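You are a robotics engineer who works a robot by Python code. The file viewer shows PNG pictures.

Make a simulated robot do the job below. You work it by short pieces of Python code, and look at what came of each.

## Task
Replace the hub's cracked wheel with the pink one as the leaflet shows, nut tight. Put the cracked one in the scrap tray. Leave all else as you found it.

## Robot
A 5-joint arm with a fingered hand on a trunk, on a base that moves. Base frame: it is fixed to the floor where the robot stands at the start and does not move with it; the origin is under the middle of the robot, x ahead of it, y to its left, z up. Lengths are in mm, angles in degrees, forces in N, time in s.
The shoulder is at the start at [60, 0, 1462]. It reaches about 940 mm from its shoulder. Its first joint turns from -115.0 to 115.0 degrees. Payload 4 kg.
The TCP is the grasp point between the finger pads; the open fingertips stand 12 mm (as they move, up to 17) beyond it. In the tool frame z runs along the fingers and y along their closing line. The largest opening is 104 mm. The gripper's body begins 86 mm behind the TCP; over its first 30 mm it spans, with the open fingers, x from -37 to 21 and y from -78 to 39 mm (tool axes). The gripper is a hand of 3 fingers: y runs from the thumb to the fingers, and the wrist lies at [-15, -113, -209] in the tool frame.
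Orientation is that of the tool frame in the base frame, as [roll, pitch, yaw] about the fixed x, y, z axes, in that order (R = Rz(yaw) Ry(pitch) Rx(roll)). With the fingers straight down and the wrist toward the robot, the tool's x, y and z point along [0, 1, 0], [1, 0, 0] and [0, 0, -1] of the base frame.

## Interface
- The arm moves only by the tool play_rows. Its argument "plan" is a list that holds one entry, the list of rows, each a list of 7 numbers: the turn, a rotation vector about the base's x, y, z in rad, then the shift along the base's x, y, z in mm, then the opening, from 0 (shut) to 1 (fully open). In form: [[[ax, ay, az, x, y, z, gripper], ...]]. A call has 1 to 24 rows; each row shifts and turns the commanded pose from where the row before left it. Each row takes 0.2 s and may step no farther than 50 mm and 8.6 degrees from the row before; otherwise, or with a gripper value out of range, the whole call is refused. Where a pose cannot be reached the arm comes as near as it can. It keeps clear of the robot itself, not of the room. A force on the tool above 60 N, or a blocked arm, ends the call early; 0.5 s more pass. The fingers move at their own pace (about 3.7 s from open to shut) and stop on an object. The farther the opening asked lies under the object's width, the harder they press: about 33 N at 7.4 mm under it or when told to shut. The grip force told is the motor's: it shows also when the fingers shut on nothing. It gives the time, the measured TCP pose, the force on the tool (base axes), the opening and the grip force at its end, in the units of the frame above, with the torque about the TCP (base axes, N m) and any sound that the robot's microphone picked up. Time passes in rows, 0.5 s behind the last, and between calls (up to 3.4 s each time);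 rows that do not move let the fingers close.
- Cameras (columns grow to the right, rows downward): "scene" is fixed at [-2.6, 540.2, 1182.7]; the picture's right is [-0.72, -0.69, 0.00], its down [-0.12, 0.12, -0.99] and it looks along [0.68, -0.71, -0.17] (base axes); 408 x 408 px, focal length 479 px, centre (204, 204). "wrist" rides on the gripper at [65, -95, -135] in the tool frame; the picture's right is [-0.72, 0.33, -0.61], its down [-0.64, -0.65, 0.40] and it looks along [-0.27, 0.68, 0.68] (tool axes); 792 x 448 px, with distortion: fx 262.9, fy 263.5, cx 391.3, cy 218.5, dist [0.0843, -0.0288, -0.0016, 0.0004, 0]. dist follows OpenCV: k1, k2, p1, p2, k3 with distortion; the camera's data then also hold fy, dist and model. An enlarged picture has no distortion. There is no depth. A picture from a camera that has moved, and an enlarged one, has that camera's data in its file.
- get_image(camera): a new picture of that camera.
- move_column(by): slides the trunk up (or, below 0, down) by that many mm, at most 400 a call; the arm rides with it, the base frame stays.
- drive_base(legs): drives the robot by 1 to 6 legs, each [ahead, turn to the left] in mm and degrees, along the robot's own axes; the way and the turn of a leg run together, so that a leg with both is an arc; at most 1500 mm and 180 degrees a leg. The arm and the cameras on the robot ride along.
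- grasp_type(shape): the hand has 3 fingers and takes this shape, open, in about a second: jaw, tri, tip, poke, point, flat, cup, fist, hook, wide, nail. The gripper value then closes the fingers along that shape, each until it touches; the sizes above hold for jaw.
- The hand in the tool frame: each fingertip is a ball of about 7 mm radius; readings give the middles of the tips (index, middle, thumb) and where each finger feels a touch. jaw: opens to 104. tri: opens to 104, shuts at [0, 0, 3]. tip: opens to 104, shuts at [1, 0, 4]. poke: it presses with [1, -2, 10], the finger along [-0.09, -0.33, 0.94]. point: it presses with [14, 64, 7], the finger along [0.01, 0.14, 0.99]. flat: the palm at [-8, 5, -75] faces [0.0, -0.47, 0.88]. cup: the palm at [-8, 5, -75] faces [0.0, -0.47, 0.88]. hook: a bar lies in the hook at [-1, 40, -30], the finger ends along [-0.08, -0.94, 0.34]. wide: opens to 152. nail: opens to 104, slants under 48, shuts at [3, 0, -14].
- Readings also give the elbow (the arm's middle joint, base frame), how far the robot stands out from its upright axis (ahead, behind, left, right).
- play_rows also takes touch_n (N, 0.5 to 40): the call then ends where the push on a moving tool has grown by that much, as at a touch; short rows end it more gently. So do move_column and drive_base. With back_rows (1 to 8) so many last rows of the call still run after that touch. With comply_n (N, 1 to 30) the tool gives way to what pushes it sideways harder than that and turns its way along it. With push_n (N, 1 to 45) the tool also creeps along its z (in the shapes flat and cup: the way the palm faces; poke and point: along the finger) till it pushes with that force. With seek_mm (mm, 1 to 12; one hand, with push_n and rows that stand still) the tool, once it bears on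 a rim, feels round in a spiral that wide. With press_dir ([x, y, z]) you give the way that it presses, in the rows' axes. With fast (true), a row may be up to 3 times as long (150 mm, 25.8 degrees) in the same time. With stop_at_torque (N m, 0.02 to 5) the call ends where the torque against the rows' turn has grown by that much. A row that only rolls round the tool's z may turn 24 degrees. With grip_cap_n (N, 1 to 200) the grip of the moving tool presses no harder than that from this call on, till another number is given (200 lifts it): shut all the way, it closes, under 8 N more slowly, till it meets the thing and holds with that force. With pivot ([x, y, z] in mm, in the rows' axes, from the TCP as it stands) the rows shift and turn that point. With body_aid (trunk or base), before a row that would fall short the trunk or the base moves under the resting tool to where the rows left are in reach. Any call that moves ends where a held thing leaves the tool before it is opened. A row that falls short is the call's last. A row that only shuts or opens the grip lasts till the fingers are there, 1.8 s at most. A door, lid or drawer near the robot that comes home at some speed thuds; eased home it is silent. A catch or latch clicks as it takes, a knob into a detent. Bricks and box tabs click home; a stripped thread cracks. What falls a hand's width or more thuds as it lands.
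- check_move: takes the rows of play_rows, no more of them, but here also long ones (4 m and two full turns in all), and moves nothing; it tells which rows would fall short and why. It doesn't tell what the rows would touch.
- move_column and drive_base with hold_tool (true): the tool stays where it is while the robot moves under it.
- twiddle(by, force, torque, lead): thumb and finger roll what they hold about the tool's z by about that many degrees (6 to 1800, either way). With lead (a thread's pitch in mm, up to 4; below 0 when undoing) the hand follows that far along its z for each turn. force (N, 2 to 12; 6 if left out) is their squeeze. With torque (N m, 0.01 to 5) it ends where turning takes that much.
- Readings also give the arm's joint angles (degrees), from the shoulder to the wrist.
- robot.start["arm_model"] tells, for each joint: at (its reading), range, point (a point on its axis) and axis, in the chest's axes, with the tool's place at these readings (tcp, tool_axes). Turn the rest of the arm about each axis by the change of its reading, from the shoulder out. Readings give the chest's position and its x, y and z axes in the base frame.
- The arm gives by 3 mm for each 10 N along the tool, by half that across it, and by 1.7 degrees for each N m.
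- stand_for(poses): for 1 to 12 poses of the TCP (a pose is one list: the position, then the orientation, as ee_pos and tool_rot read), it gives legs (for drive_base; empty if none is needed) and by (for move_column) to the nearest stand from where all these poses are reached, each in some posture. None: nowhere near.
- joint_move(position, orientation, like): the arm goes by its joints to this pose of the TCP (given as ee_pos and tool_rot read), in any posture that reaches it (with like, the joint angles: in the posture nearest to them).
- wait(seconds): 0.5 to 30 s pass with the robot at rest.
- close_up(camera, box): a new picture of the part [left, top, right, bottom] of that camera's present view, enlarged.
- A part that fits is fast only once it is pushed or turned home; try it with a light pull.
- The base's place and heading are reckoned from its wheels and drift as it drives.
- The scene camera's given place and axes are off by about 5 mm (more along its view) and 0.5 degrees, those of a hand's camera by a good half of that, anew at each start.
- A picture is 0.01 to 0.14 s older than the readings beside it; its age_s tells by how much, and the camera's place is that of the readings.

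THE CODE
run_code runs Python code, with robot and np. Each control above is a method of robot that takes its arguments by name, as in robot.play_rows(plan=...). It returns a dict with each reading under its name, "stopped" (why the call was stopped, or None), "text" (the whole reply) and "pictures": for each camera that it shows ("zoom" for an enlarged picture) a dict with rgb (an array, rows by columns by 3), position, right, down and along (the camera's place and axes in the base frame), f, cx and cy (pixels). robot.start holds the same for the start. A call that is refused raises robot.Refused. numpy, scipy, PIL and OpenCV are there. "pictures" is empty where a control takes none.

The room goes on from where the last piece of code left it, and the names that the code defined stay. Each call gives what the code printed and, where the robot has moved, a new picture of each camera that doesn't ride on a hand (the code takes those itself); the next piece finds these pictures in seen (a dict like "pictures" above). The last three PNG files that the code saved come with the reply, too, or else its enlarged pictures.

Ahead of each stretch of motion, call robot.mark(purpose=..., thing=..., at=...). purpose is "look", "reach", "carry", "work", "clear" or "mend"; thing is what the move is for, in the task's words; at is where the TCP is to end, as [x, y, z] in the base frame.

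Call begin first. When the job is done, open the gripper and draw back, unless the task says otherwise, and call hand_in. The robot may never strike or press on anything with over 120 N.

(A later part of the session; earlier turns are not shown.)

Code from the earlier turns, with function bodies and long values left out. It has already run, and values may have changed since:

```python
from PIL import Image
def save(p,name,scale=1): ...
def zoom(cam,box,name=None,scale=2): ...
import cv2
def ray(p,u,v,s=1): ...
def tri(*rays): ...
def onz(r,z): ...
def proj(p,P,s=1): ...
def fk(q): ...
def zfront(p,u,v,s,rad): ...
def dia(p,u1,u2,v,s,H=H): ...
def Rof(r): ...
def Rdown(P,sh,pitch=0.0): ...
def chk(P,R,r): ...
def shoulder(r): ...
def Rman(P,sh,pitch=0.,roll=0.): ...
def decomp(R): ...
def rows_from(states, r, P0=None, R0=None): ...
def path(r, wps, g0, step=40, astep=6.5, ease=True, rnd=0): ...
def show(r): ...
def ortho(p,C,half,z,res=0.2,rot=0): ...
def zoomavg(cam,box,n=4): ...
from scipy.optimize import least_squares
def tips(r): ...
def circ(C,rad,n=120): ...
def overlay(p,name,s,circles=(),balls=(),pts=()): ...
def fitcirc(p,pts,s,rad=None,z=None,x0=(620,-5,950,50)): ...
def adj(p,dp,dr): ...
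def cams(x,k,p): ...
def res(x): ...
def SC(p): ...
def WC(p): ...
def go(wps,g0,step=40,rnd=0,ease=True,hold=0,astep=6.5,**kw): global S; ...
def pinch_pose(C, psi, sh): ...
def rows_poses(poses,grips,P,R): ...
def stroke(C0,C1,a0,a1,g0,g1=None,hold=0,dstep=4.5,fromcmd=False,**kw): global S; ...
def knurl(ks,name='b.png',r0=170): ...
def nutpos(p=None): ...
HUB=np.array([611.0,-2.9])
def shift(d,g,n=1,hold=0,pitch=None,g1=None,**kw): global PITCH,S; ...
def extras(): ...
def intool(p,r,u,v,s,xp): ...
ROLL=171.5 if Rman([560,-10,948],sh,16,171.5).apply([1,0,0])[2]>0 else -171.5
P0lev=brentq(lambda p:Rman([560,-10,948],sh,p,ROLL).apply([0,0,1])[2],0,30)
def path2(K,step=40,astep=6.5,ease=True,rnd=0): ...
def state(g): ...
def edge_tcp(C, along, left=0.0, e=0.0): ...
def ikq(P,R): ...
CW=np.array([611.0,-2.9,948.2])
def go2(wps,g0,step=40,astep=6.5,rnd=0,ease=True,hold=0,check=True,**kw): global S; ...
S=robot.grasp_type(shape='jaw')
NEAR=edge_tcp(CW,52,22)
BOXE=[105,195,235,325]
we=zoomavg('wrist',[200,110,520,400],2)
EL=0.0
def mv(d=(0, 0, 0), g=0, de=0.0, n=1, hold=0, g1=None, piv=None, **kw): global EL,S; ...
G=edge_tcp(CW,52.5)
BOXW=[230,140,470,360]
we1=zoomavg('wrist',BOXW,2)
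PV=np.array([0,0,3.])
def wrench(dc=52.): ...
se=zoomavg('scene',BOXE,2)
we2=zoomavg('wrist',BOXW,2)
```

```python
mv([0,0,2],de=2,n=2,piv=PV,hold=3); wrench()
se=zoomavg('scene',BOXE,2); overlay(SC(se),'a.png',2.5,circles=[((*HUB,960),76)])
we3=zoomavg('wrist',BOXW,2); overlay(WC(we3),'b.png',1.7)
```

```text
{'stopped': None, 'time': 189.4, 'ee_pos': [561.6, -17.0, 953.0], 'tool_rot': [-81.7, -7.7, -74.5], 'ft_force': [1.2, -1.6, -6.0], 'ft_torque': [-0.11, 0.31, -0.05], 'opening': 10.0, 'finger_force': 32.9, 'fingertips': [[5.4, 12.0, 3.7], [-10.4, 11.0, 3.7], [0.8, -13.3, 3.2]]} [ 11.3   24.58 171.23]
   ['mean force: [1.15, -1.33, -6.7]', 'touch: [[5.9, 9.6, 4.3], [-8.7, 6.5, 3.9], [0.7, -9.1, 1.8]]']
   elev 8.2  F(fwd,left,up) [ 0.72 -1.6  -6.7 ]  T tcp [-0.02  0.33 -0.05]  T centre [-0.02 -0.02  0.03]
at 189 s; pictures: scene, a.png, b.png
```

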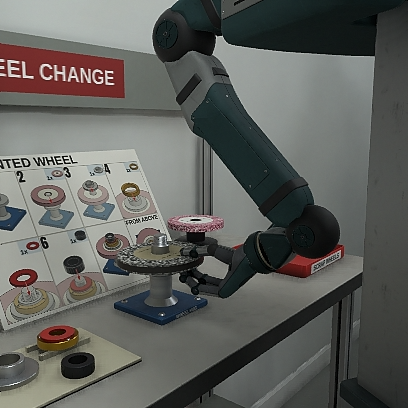

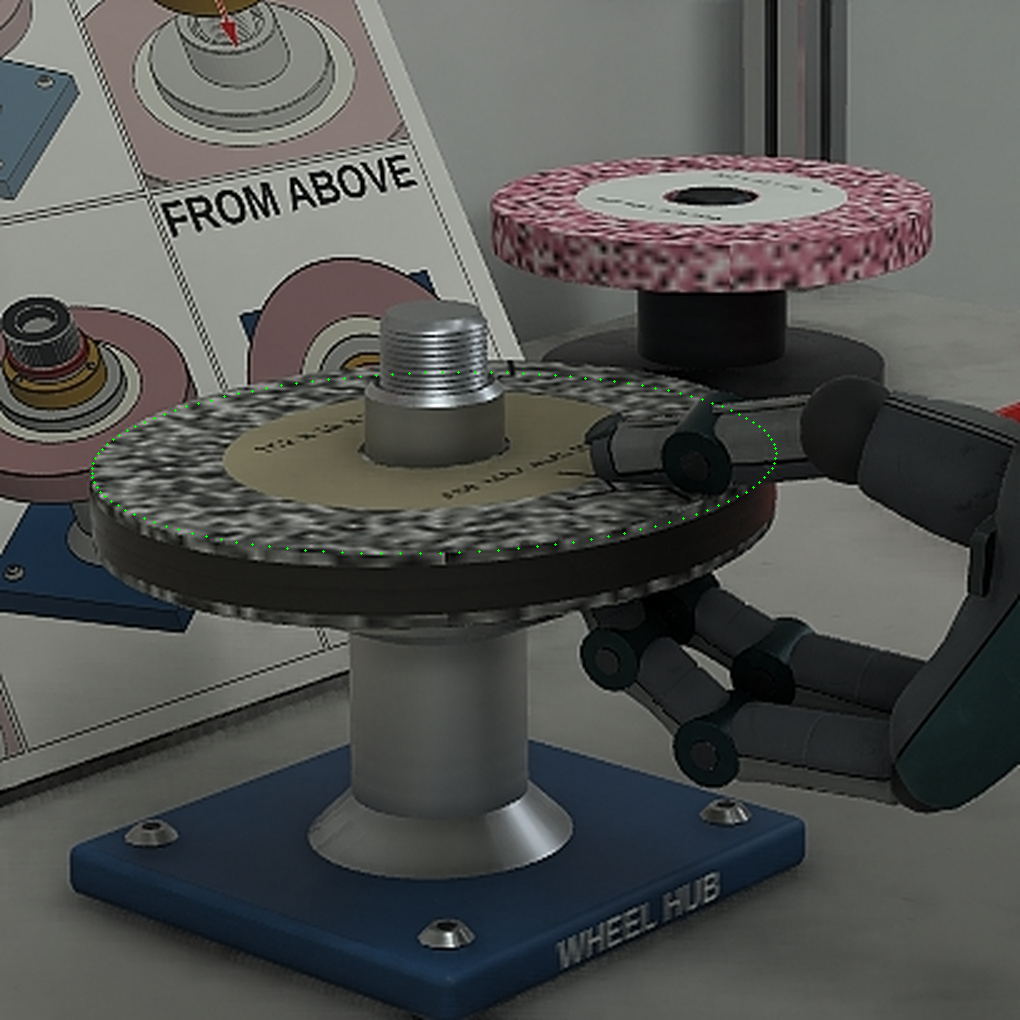

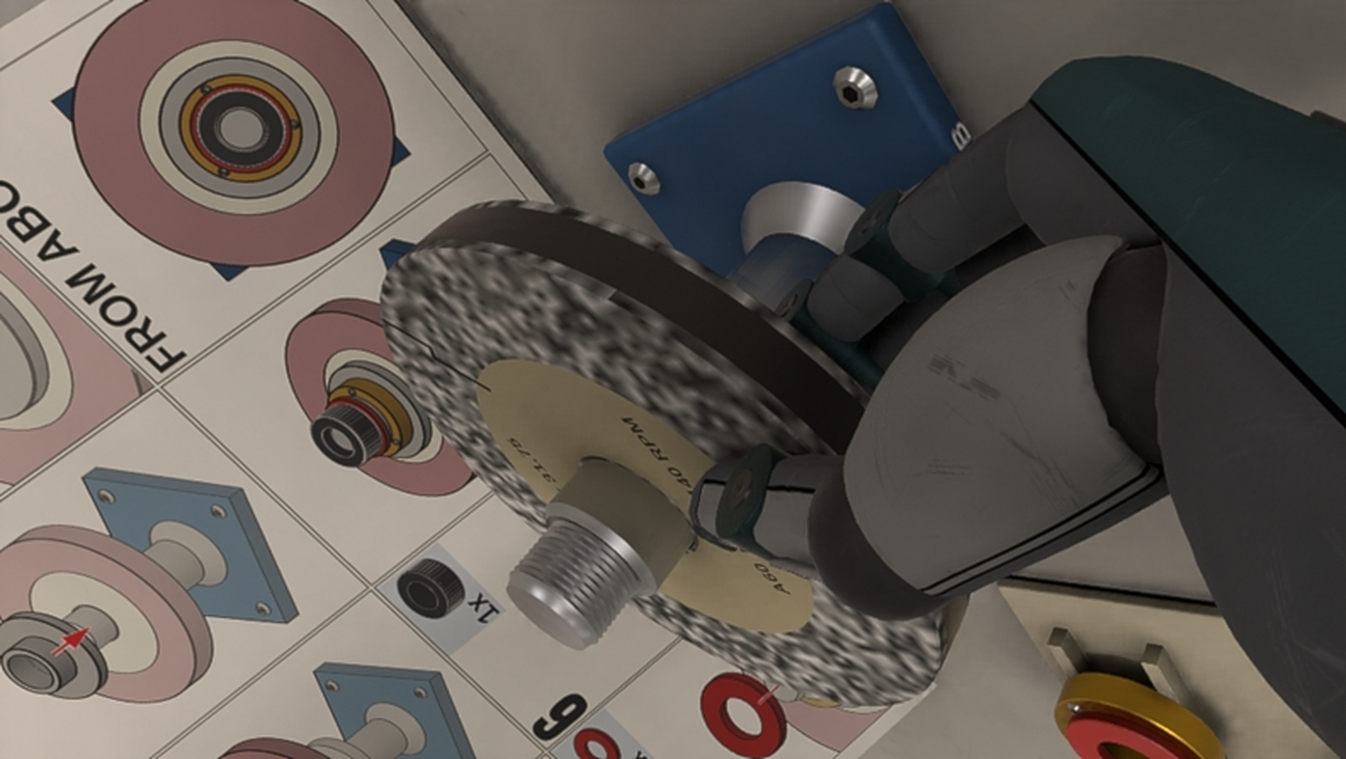

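```python
mv([.3,-.4,36],n=8,touch_n=6); wrench()
BOXE2=[105,175,235,305]
se=zoomavg('scene',BOXE2,2); overlay(SC(se),'a.png',2.5,circles=[((*HUB,997),76)]); se_c1=se
we4=zoomavg('wrist',BOXW,2); overlay(WC(we4),'b.png',1.7); S_we4=S
```

```text
{'stopped': "stopped in row 5: the force on the tool changed by as much as was asked; the commanded pose now lies on the row's line, as far along as the tool got", 'time': 190.9, 'ee_pos': [561.4, -18.1, 964.5], 'tool_rot': [-82.0, -7.8, -74.5], 'ft_force': [0.8, -1.3, -5.4], 'ft_torque': [-0.04, 0.26, 0.02], 'opening': 9.9, 'finger_force': 32.6, 'fingertips': [[4.8, 12.7, 4.4], [-10.4, 12.4, 3.2], [1.3, -13.9, 3.0]]} [ 11.2   24.29 171.09]
   ['touch: [[6.2, 10.4, 3.9], [-8.5, 7.8, 4.8], [0.8, -8.1, 1.6]]', "stopped in row 5: the force on the tool changed by as much as was asked; the commanded pose now lies on the row's line, as far along as the tool got"]
   elev 7.9  F(fwd,left,up) [ 0.4  -1.47 -5.4 ]  T tcp [0.04 0.26 0.02]  T centre [ 0.04 -0.02  0.1 ]
at 191 s; pictures: scene, a.png, b.png
```

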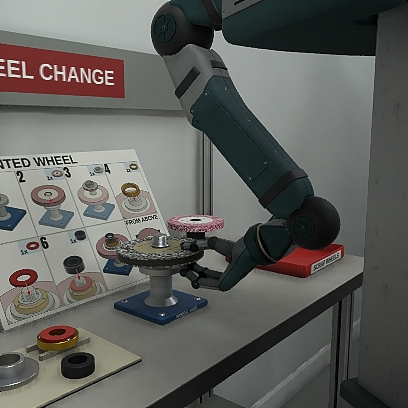

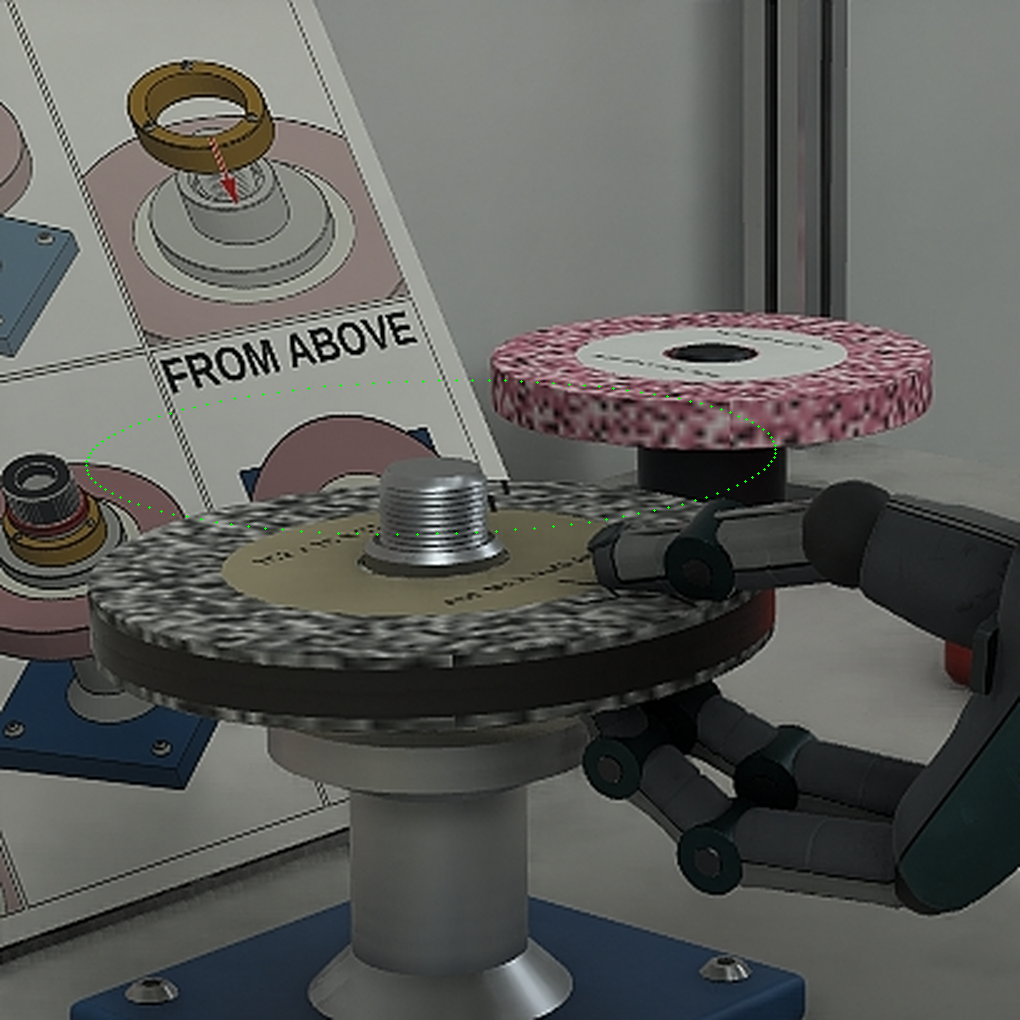

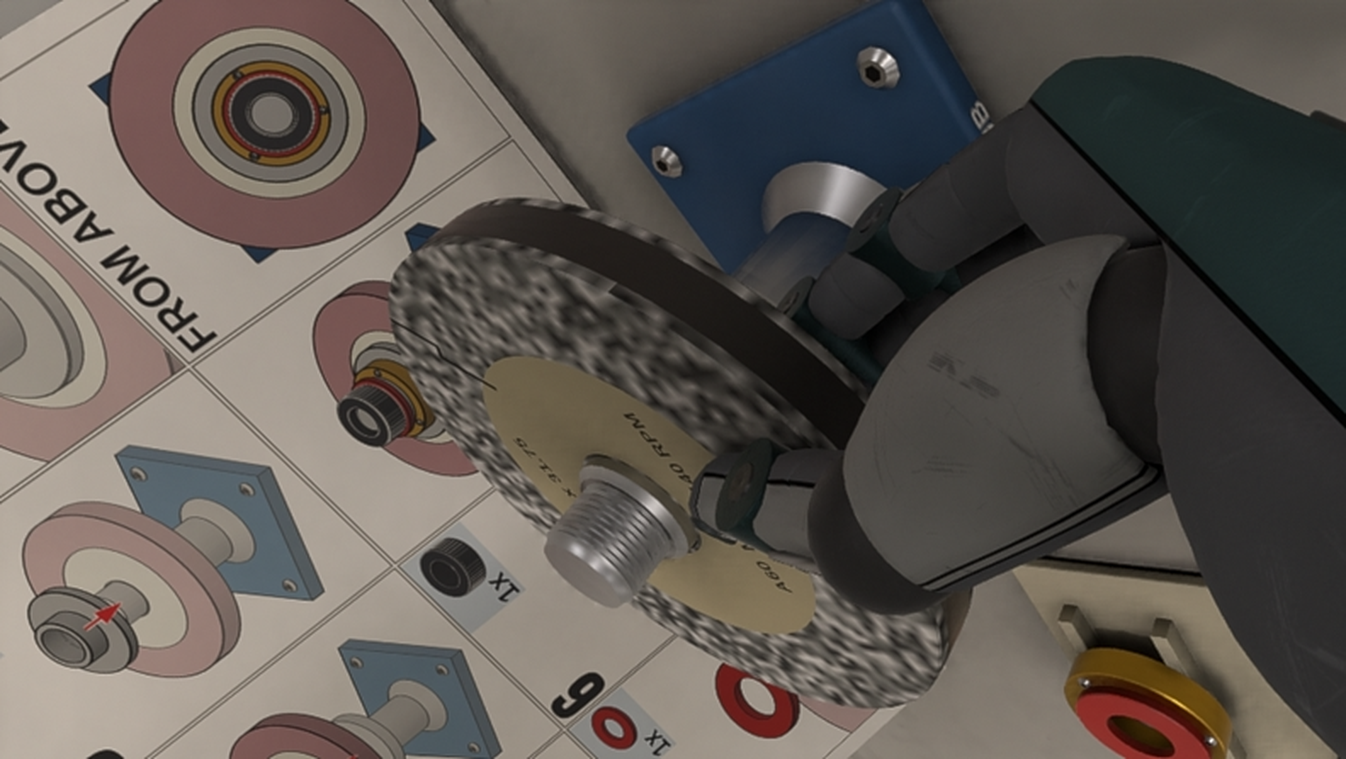

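```python
mv([.6,-1.0,2],de=1,n=2,piv=PV,hold=2); wrench()
mv([0,0,22],n=7,touch_n=6); wrench()
se=zoomavg('scene',BOXE2,2); overlay(SC(se),'a.png',2.5,circles=[((*HUB,S['ee_pos'][2]+8.5),76)]); se_c1=se
we4=zoomavg('wrist',BOXW,2); overlay(WC(we4),'b.png',1.7); S_we4=S
```

```text
{'stopped': None, 'time': 191.8, 'ee_pos': [561.0, -16.9, 966.1], 'tool_rot': [-80.6, -7.7, -74.8], 'ft_force': [0.2, -1.4, -6.1], 'ft_torque': [-0.11, 0.28, 0.01], 'opening': 9.9, 'finger_force': 33.1, 'fingertips': [[4.8, 12.7, 4.4], [-10.4, 12.4, 3.2], [1.3, -13.9, 3.0]]} [ 11.19  25.67 171.32]
   ['mean force: [0.02, -0.56, -5.84]', 'touch: [[5.9, 10.5, 4.2], [-8.6, 7.9, 5.3], [0.8, -8.5, 1.8]]']
   elev 9.3  F(fwd,left,up) [-0.14 -0.54 -5.84]  T tcp [-0.03  0.3   0.01]  T centre [-0.03 -0.    0.04]
{'stopped': None, 'time': 193.8, 'ee_pos': [563.1, -18.2, 988.5], 'tool_rot': [-80.0, -7.8, -75.0], 'ft_force': [0.3, 1.1, -6.2], 'ft_torque': [-0.06, 0.29, -0.01], 'opening': 9.9, 'finger_force': 32.5, 'fingertips': [[7.2, 13.0, 3.6], [-10.4, 12.4, 3.2], [1.3, -13.9, 3.0]]} [ 11.04  26.27 171.25]
   ['touch: [[7.2, 9.4, 4.6], [-8.3, 8.0, 4.4], [1.4, -7.7, 1.2]]']
   elev 9.9  F(fwd,left,up) [ 0.6   0.97 -6.2 ]  T tcp [ 0.02  0.3  -0.01]  T centre [ 0.02 -0.03 -0.06]
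at 194 s; pictures: scene, a.png, b.png
```

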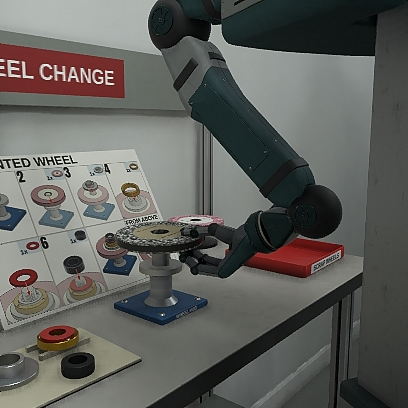

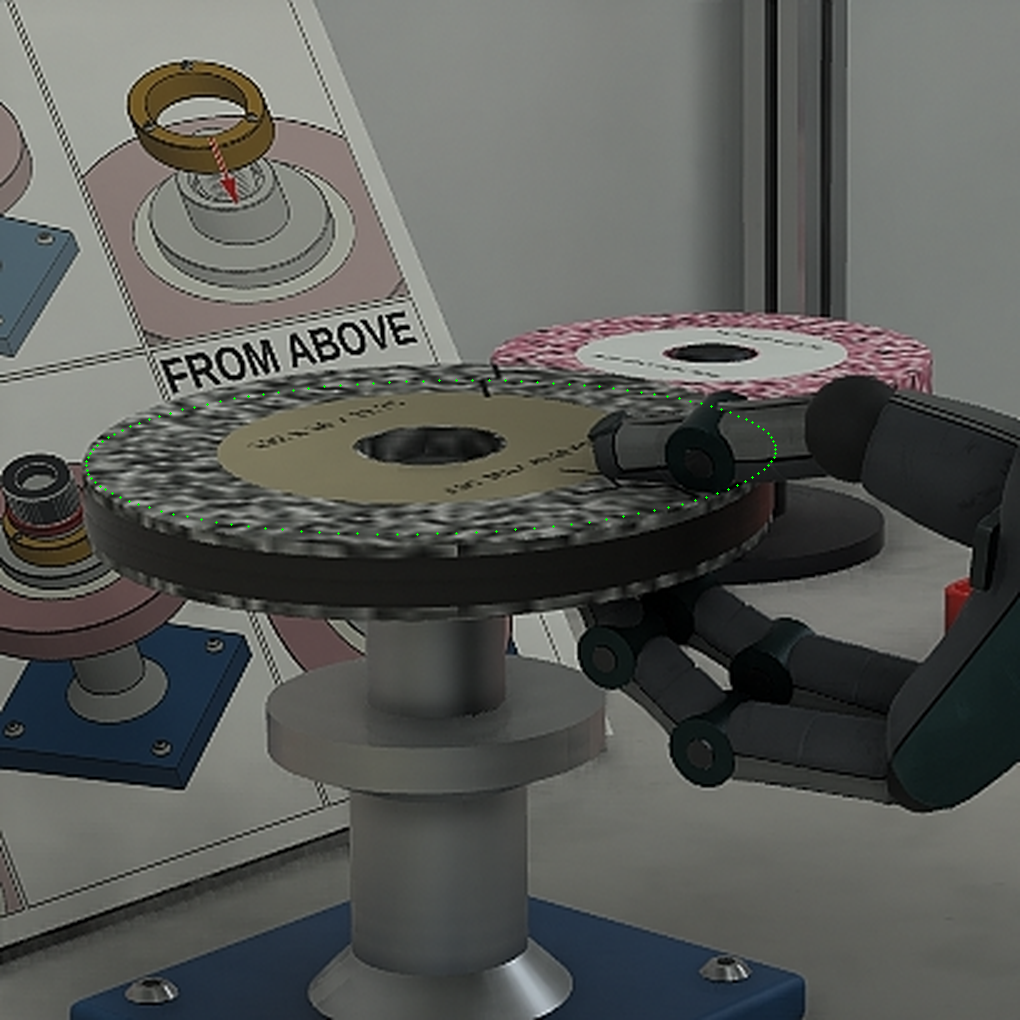

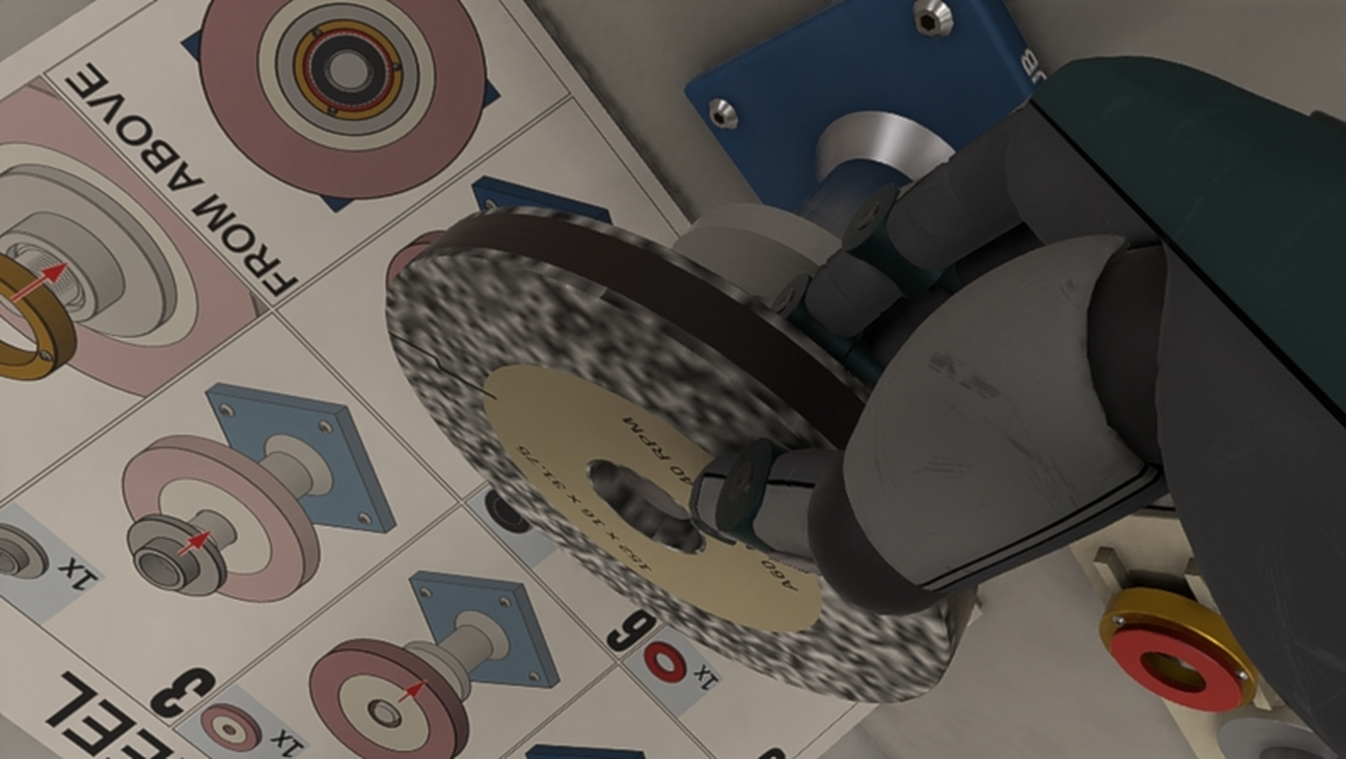

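```python
def label_pts(p,seed,s,tol=9):
    lab=cv2.cvtColor(cv2.GaussianBlur(p['rgb'].astype(np.uint8),(3,3),0),cv2.COLOR_RGB2LAB).astype(float)
    u,v=int(seed[0]/s),int(seed[1]/s); c=lab[v-2:v+3,u-2:u+3].reshape(-1,3).mean(0)
    m=((np.linalg.norm((lab-c)*[0.22,1,1],axis=2))<tol).astype(np.uint8)
    m=cv2.morphologyEx(m,cv2.MORPH_OPEN,np.ones((3,3),np.uint8)); n,l=cv2.connectedComponents(m); m=(l==l[v,u]).astype(np.uint8)
    ct=max(cv2.findContours(m,cv2.RETR_EXTERNAL,cv2.CHAIN_APPROX_NONE)[0],key=len)[:,0].astype(float)+.5
    return ct[::max(1,len(ct)//150)]
def fitlabel(sets,C0,rad=None,fix_tilt=False):
    rs=[(np.array(p['position']),np.array([ray(p,u,v)[1] for u,v in pts]),wt) for p,pts,wt in sets]
    def f(x):
        n=np.array([0,0,1.]) if fix_tilt else np.array([np.radians(x[3]),np.radians(x[4]),1]); n=n/np.linalg.norm(n); out=[]
        for o,D,wt in rs:
            t=((x[:3]-o)@n)/(D@n); Q=o+D*t[:,None]-x[:3]; r=np.linalg.norm(Q,axis=1)
            T=np.cross(n,Q/r[:,None]); N=np.cross(T,D); N/=np.linalg.norm(N,axis=1)[:,None]
            out.append(wt*(r-(rad or x[5]))*np.abs(np.sum(N*Q/r[:,None],1)))
        return np.r_[np.concatenate(out),(x[:3]-C0)*0.02]
    x=np.r_[C0,0,0,47.]
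    for fs in (3,1,.3): x=least_squares(f,x,loss='cauchy',f_scale=fs).x
    return x
def tiltfl(x):
    z=Rof(S).apply([0,0,1]); z[2]=0; z/=np.linalg.norm(z); l=np.array([-z[1],z[0]])
    return 'far side up %.1f, left side up %.1f'%(-x[3:5]@z[:2],-x[3:5]@l)
ps_=label_pts(se_c1,(300,480),2.5); pw_=label_pts(we4,(560,420),1.7)
x=fitlabel([(SC(se_c1),ps_,1),(WC(we4),pw_,1)],np.r_[HUB,998]); print(x,tiltfl(x))
x=fitlabel([(SC(se_c1),ps_,1)],np.r_[HUB,998],rad=46.6); print(x,tiltfl(x))
xw=fitlabel([(WC(we4),pw_,1)],np.r_[HUB,998],rad=46.8); print(xw,tiltfl(xw))
nrm=np.array([np.radians(x[3]),np.radians(x[4]),1]); nrm/=np.linalg.norm(nrm)
print('normal in tool',Rof(S).inv().apply(nrm),'centre in tool',Rof(S).inv().apply(xw[:3]-8*nrm-S['ee_pos']))
im=se_c1['rgb'].astype(np.uint8).copy()
for u,v in ps_: im[int(v),int(u)]=(0,255,0)
Image.fromarray(im).resize((816,816)).save('a.png')
im=we4['rgb'].astype(np.uint8).copy()
for u,v in pw_: im[int(v),int(u)]=(0,255,0)
Image.fromarray(im).save('b.png')
```

```text
[617.14  -6.74 996.56  -1.62   1.67  46.88] far side up 1.1, left side up -2.1
[618.3   -7.25 996.32  -1.74   1.75  47.  ] far side up 1.2, left side up -2.2
[ 432.    -96.64 1022.16   79.85  121.45   47.  ] far side up -110.8, left side up -94.0
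normal in tool [ 0.1  -0.98  0.15] centre in tool [  45.23  -44.89 -141.11]
at 194 s; pictures: a.png, b.png
```

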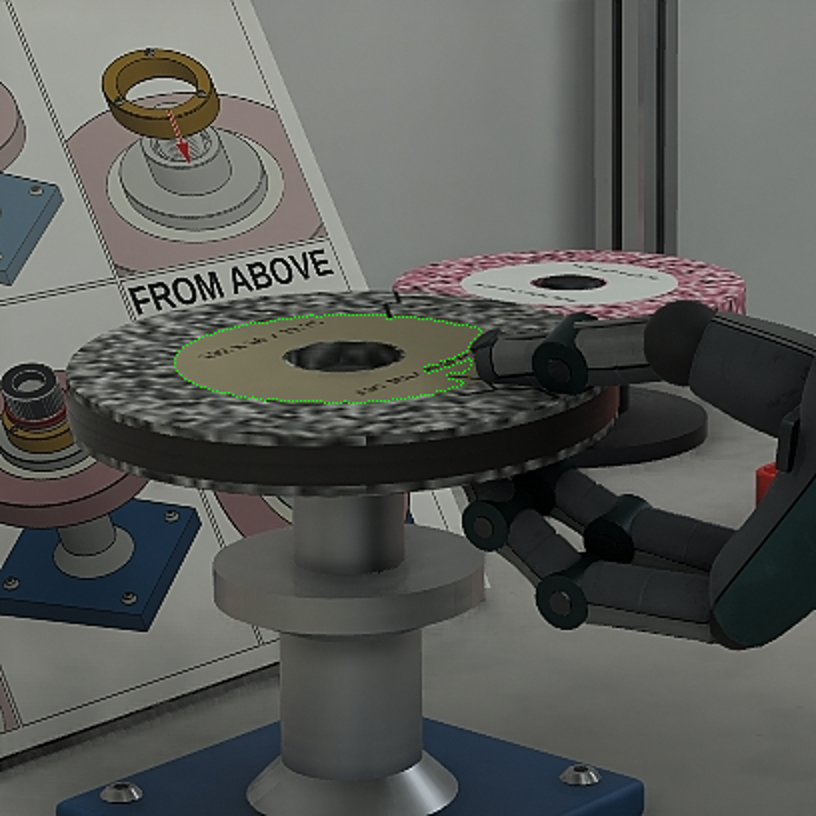

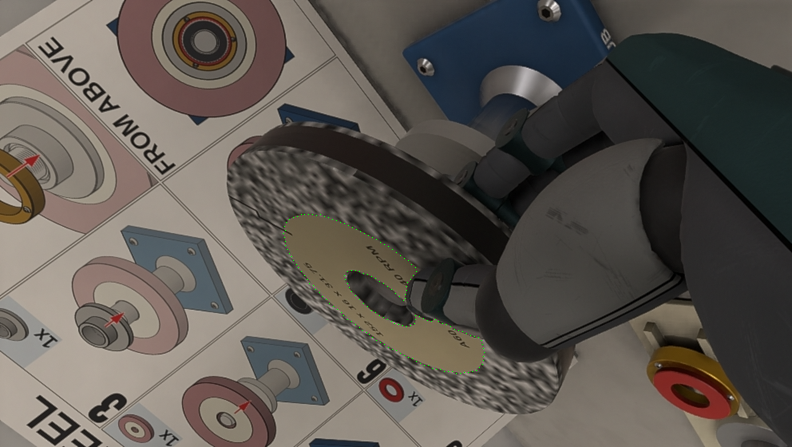

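```python
TA=np.array([513,-318.]); TC=np.array([740,-515.]); TD=(TC-TA)/np.linalg.norm(TC-TA)
WN=Rof(S).inv().apply(nrm); WCt=np.array([1.0,7.5,52.0])
def wheel_rim(P,R,side=-1):
    n=R.apply(WN); c=np.array(P)+R.apply(WCt)+side*8*n; a=np.cross(n,[0,1,0]); a/=np.linalg.norm(a); b=np.cross(n,a); t=np.linspace(0,2*np.pi,90)
    return c+76*(np.outer(np.cos(t),a)+np.outer(np.sin(t),b))
PT=np.r_[TA+126*TD,940]; RT=Rman(PT,shoulder(S),P0lev-16,ROLL); print(PT,RT.apply([0,0,1]),wheel_rim(PT,RT)[:,2].min(),wheel_rim(PT,RT).mean(0))
robot.mark(purpose='carry',thing='cracked wheel',at=[float(PT[0]),float(PT[1]),925])
mv([-.5,0,22],n=4)
go2([[564,-26,1020,P0lev+9,ROLL,0],[582,-200,1012,P0lev+2,ROLL,0],[PT[0],PT[1],985,P0lev-13,ROLL,0],[*PT,P0lev-16,ROLL,0]],0,step=28,astep=4.5,rnd=2); wrench()
BOXT=[215,170,375,330]
def overlay2(p,name,s,lines=(),balls=()):
    overlay(p,name,s,balls=balls); im=np.array(Image.open(name))
    for L in lines:
        for u,v in proj(p,L,s): cv2.circle(im,(int(u),int(v)),1,(0,255,0),-1)
    Image.fromarray(im).save(name)
TRAY=np.array([[513,-318,888],[717,-300,888],[740,-515,888],[532,-530,888],[513,-318,888.]]); TL=np.vstack([np.linspace(TRAY[i],TRAY[i+1],40) for i in range(4)])
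st_=zoomavg('scene',BOXT,2); overlay2(SC(st_),'a.png',2.5,[wheel_rim(S['ee_pos'],Rof(S)),TL],tips(S))
wt=robot.get_image(camera='wrist')['pictures']['wrist']; overlay2(WC(wt),'b.png',1.8,[TL[20:130]]); S_wt=S
```

```text
[ 608.16 -400.59  940.  ] [ 0.77 -0.57 -0.27] 879.6521589822714 [ 642.25 -428.49  911.65]
{'stopped': None, 'time': 195.0, 'ee_pos': [560.4, -17.4, 1010.9], 'tool_rot': [-80.0, -7.8, -75.0], 'ft_force': [0.7, 0.3, -6.1], 'ft_torque': [-0.13, 0.3, -0.03], 'opening': 9.9, 'finger_force': 32.5, 'fingertips': [[7.2, 13.0, 3.6], [-10.4, 12.4, 3.2], [1.3, -13.9, 3.0]]} [ 11.04  26.27 171.25]
   ['touch: [[7.5, 9.1, 4.3], [-9.5, 7.9, 4.0], [0.4, -7.8, 1.7]]']
{'stopped': None, 'time': 198.9, 'ee_pos': [608.3, -400.1, 939.4], 'tool_rot': [-106.2, -4.8, -125.0], 'ft_force': [0.5, -0.6, -5.6], 'ft_torque': [0.16, 0.22, 0.01], 'opening': 9.8, 'finger_force': 32.9, 'fingertips': [[7.2, 13.0, 3.6], [-10.4, 12.4, 3.2], [1.1, -13.0, 2.1]]} [-41.38   0.07 172.01]
   ['touch: [[6.9, 9.6, 4.2], [-8.9, 8.0, 3.3], [0.8, -8.7, 1.6]]']
   elev -16.1  F(fwd,left,up) [ 0.76 -0.19 -5.6 ]  T tcp [-0.    0.27  0.01]  T centre [-0.   -0.02  0.02]
at 199 s; pictures: scene, a.png, b.png
```

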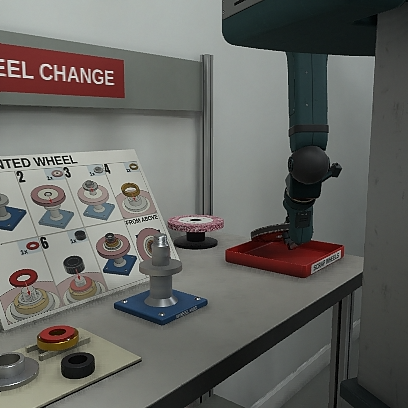

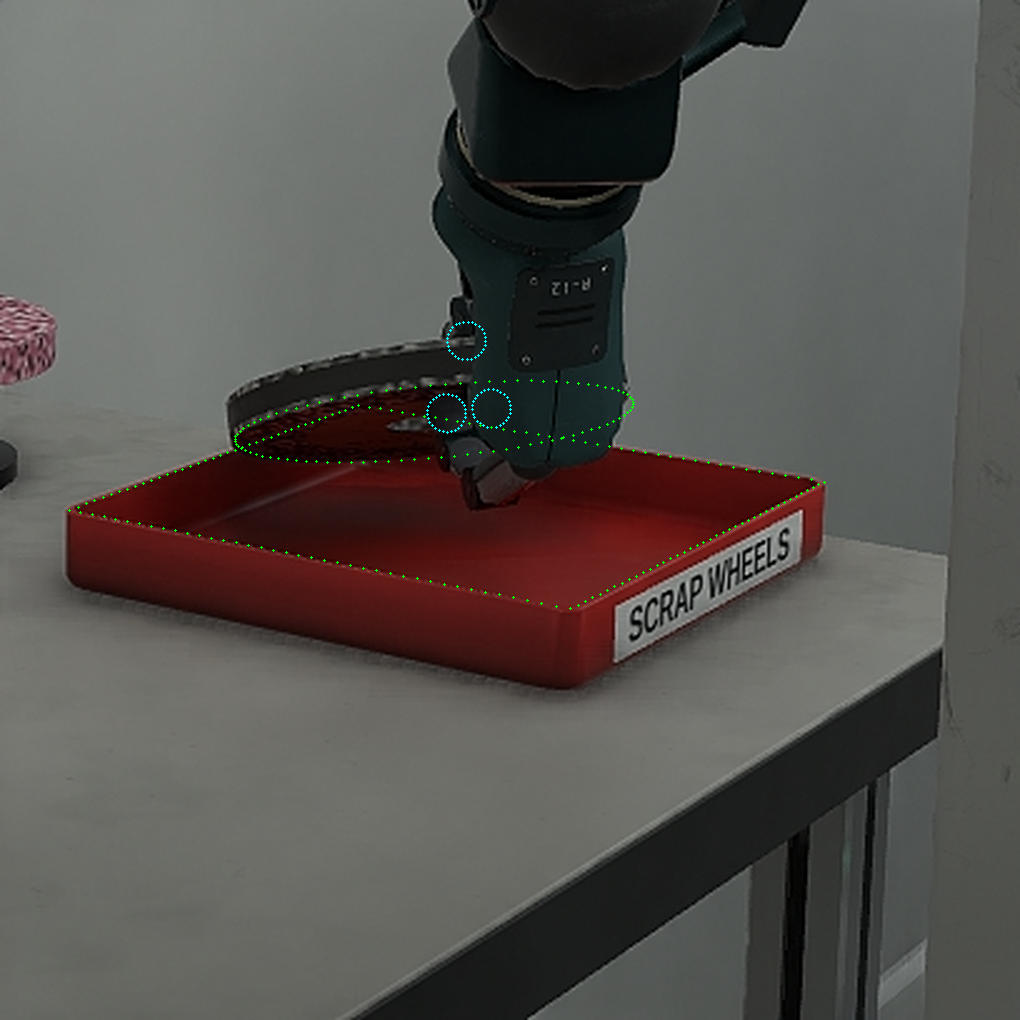

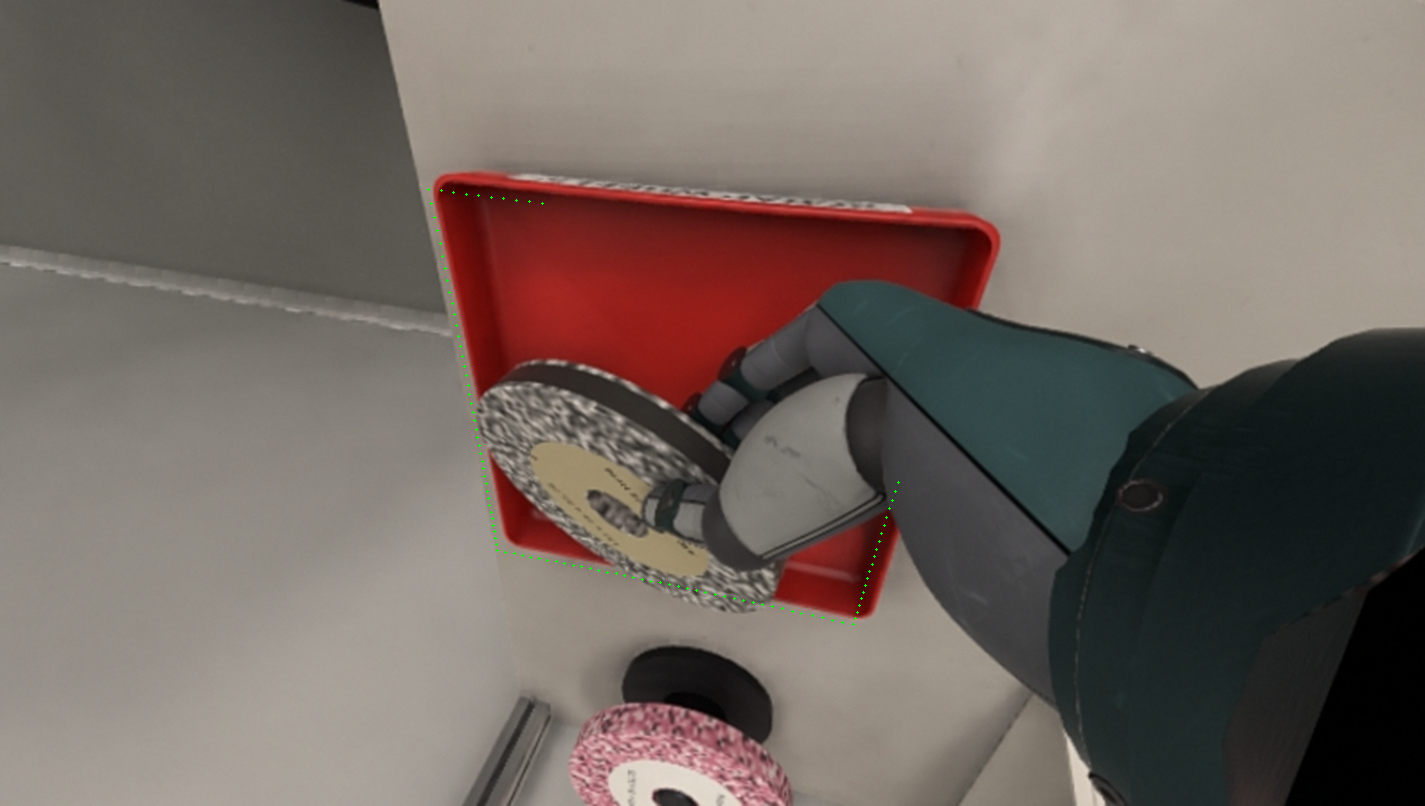

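```python
wtz=zoomavg('wrist',[225,80,575,360],2); overlay(wtz,'a.png',2)
wpz=zoomavg('wrist',[290,345,460,448],2); overlay(wpz,'b.png',1.6)
shub=zoomavg('scene',[110,225,215,330],3); overlay(shub,'c.png',2.5)
```

```text
at 199 s; pictures: a.png, b.png, c.png
```

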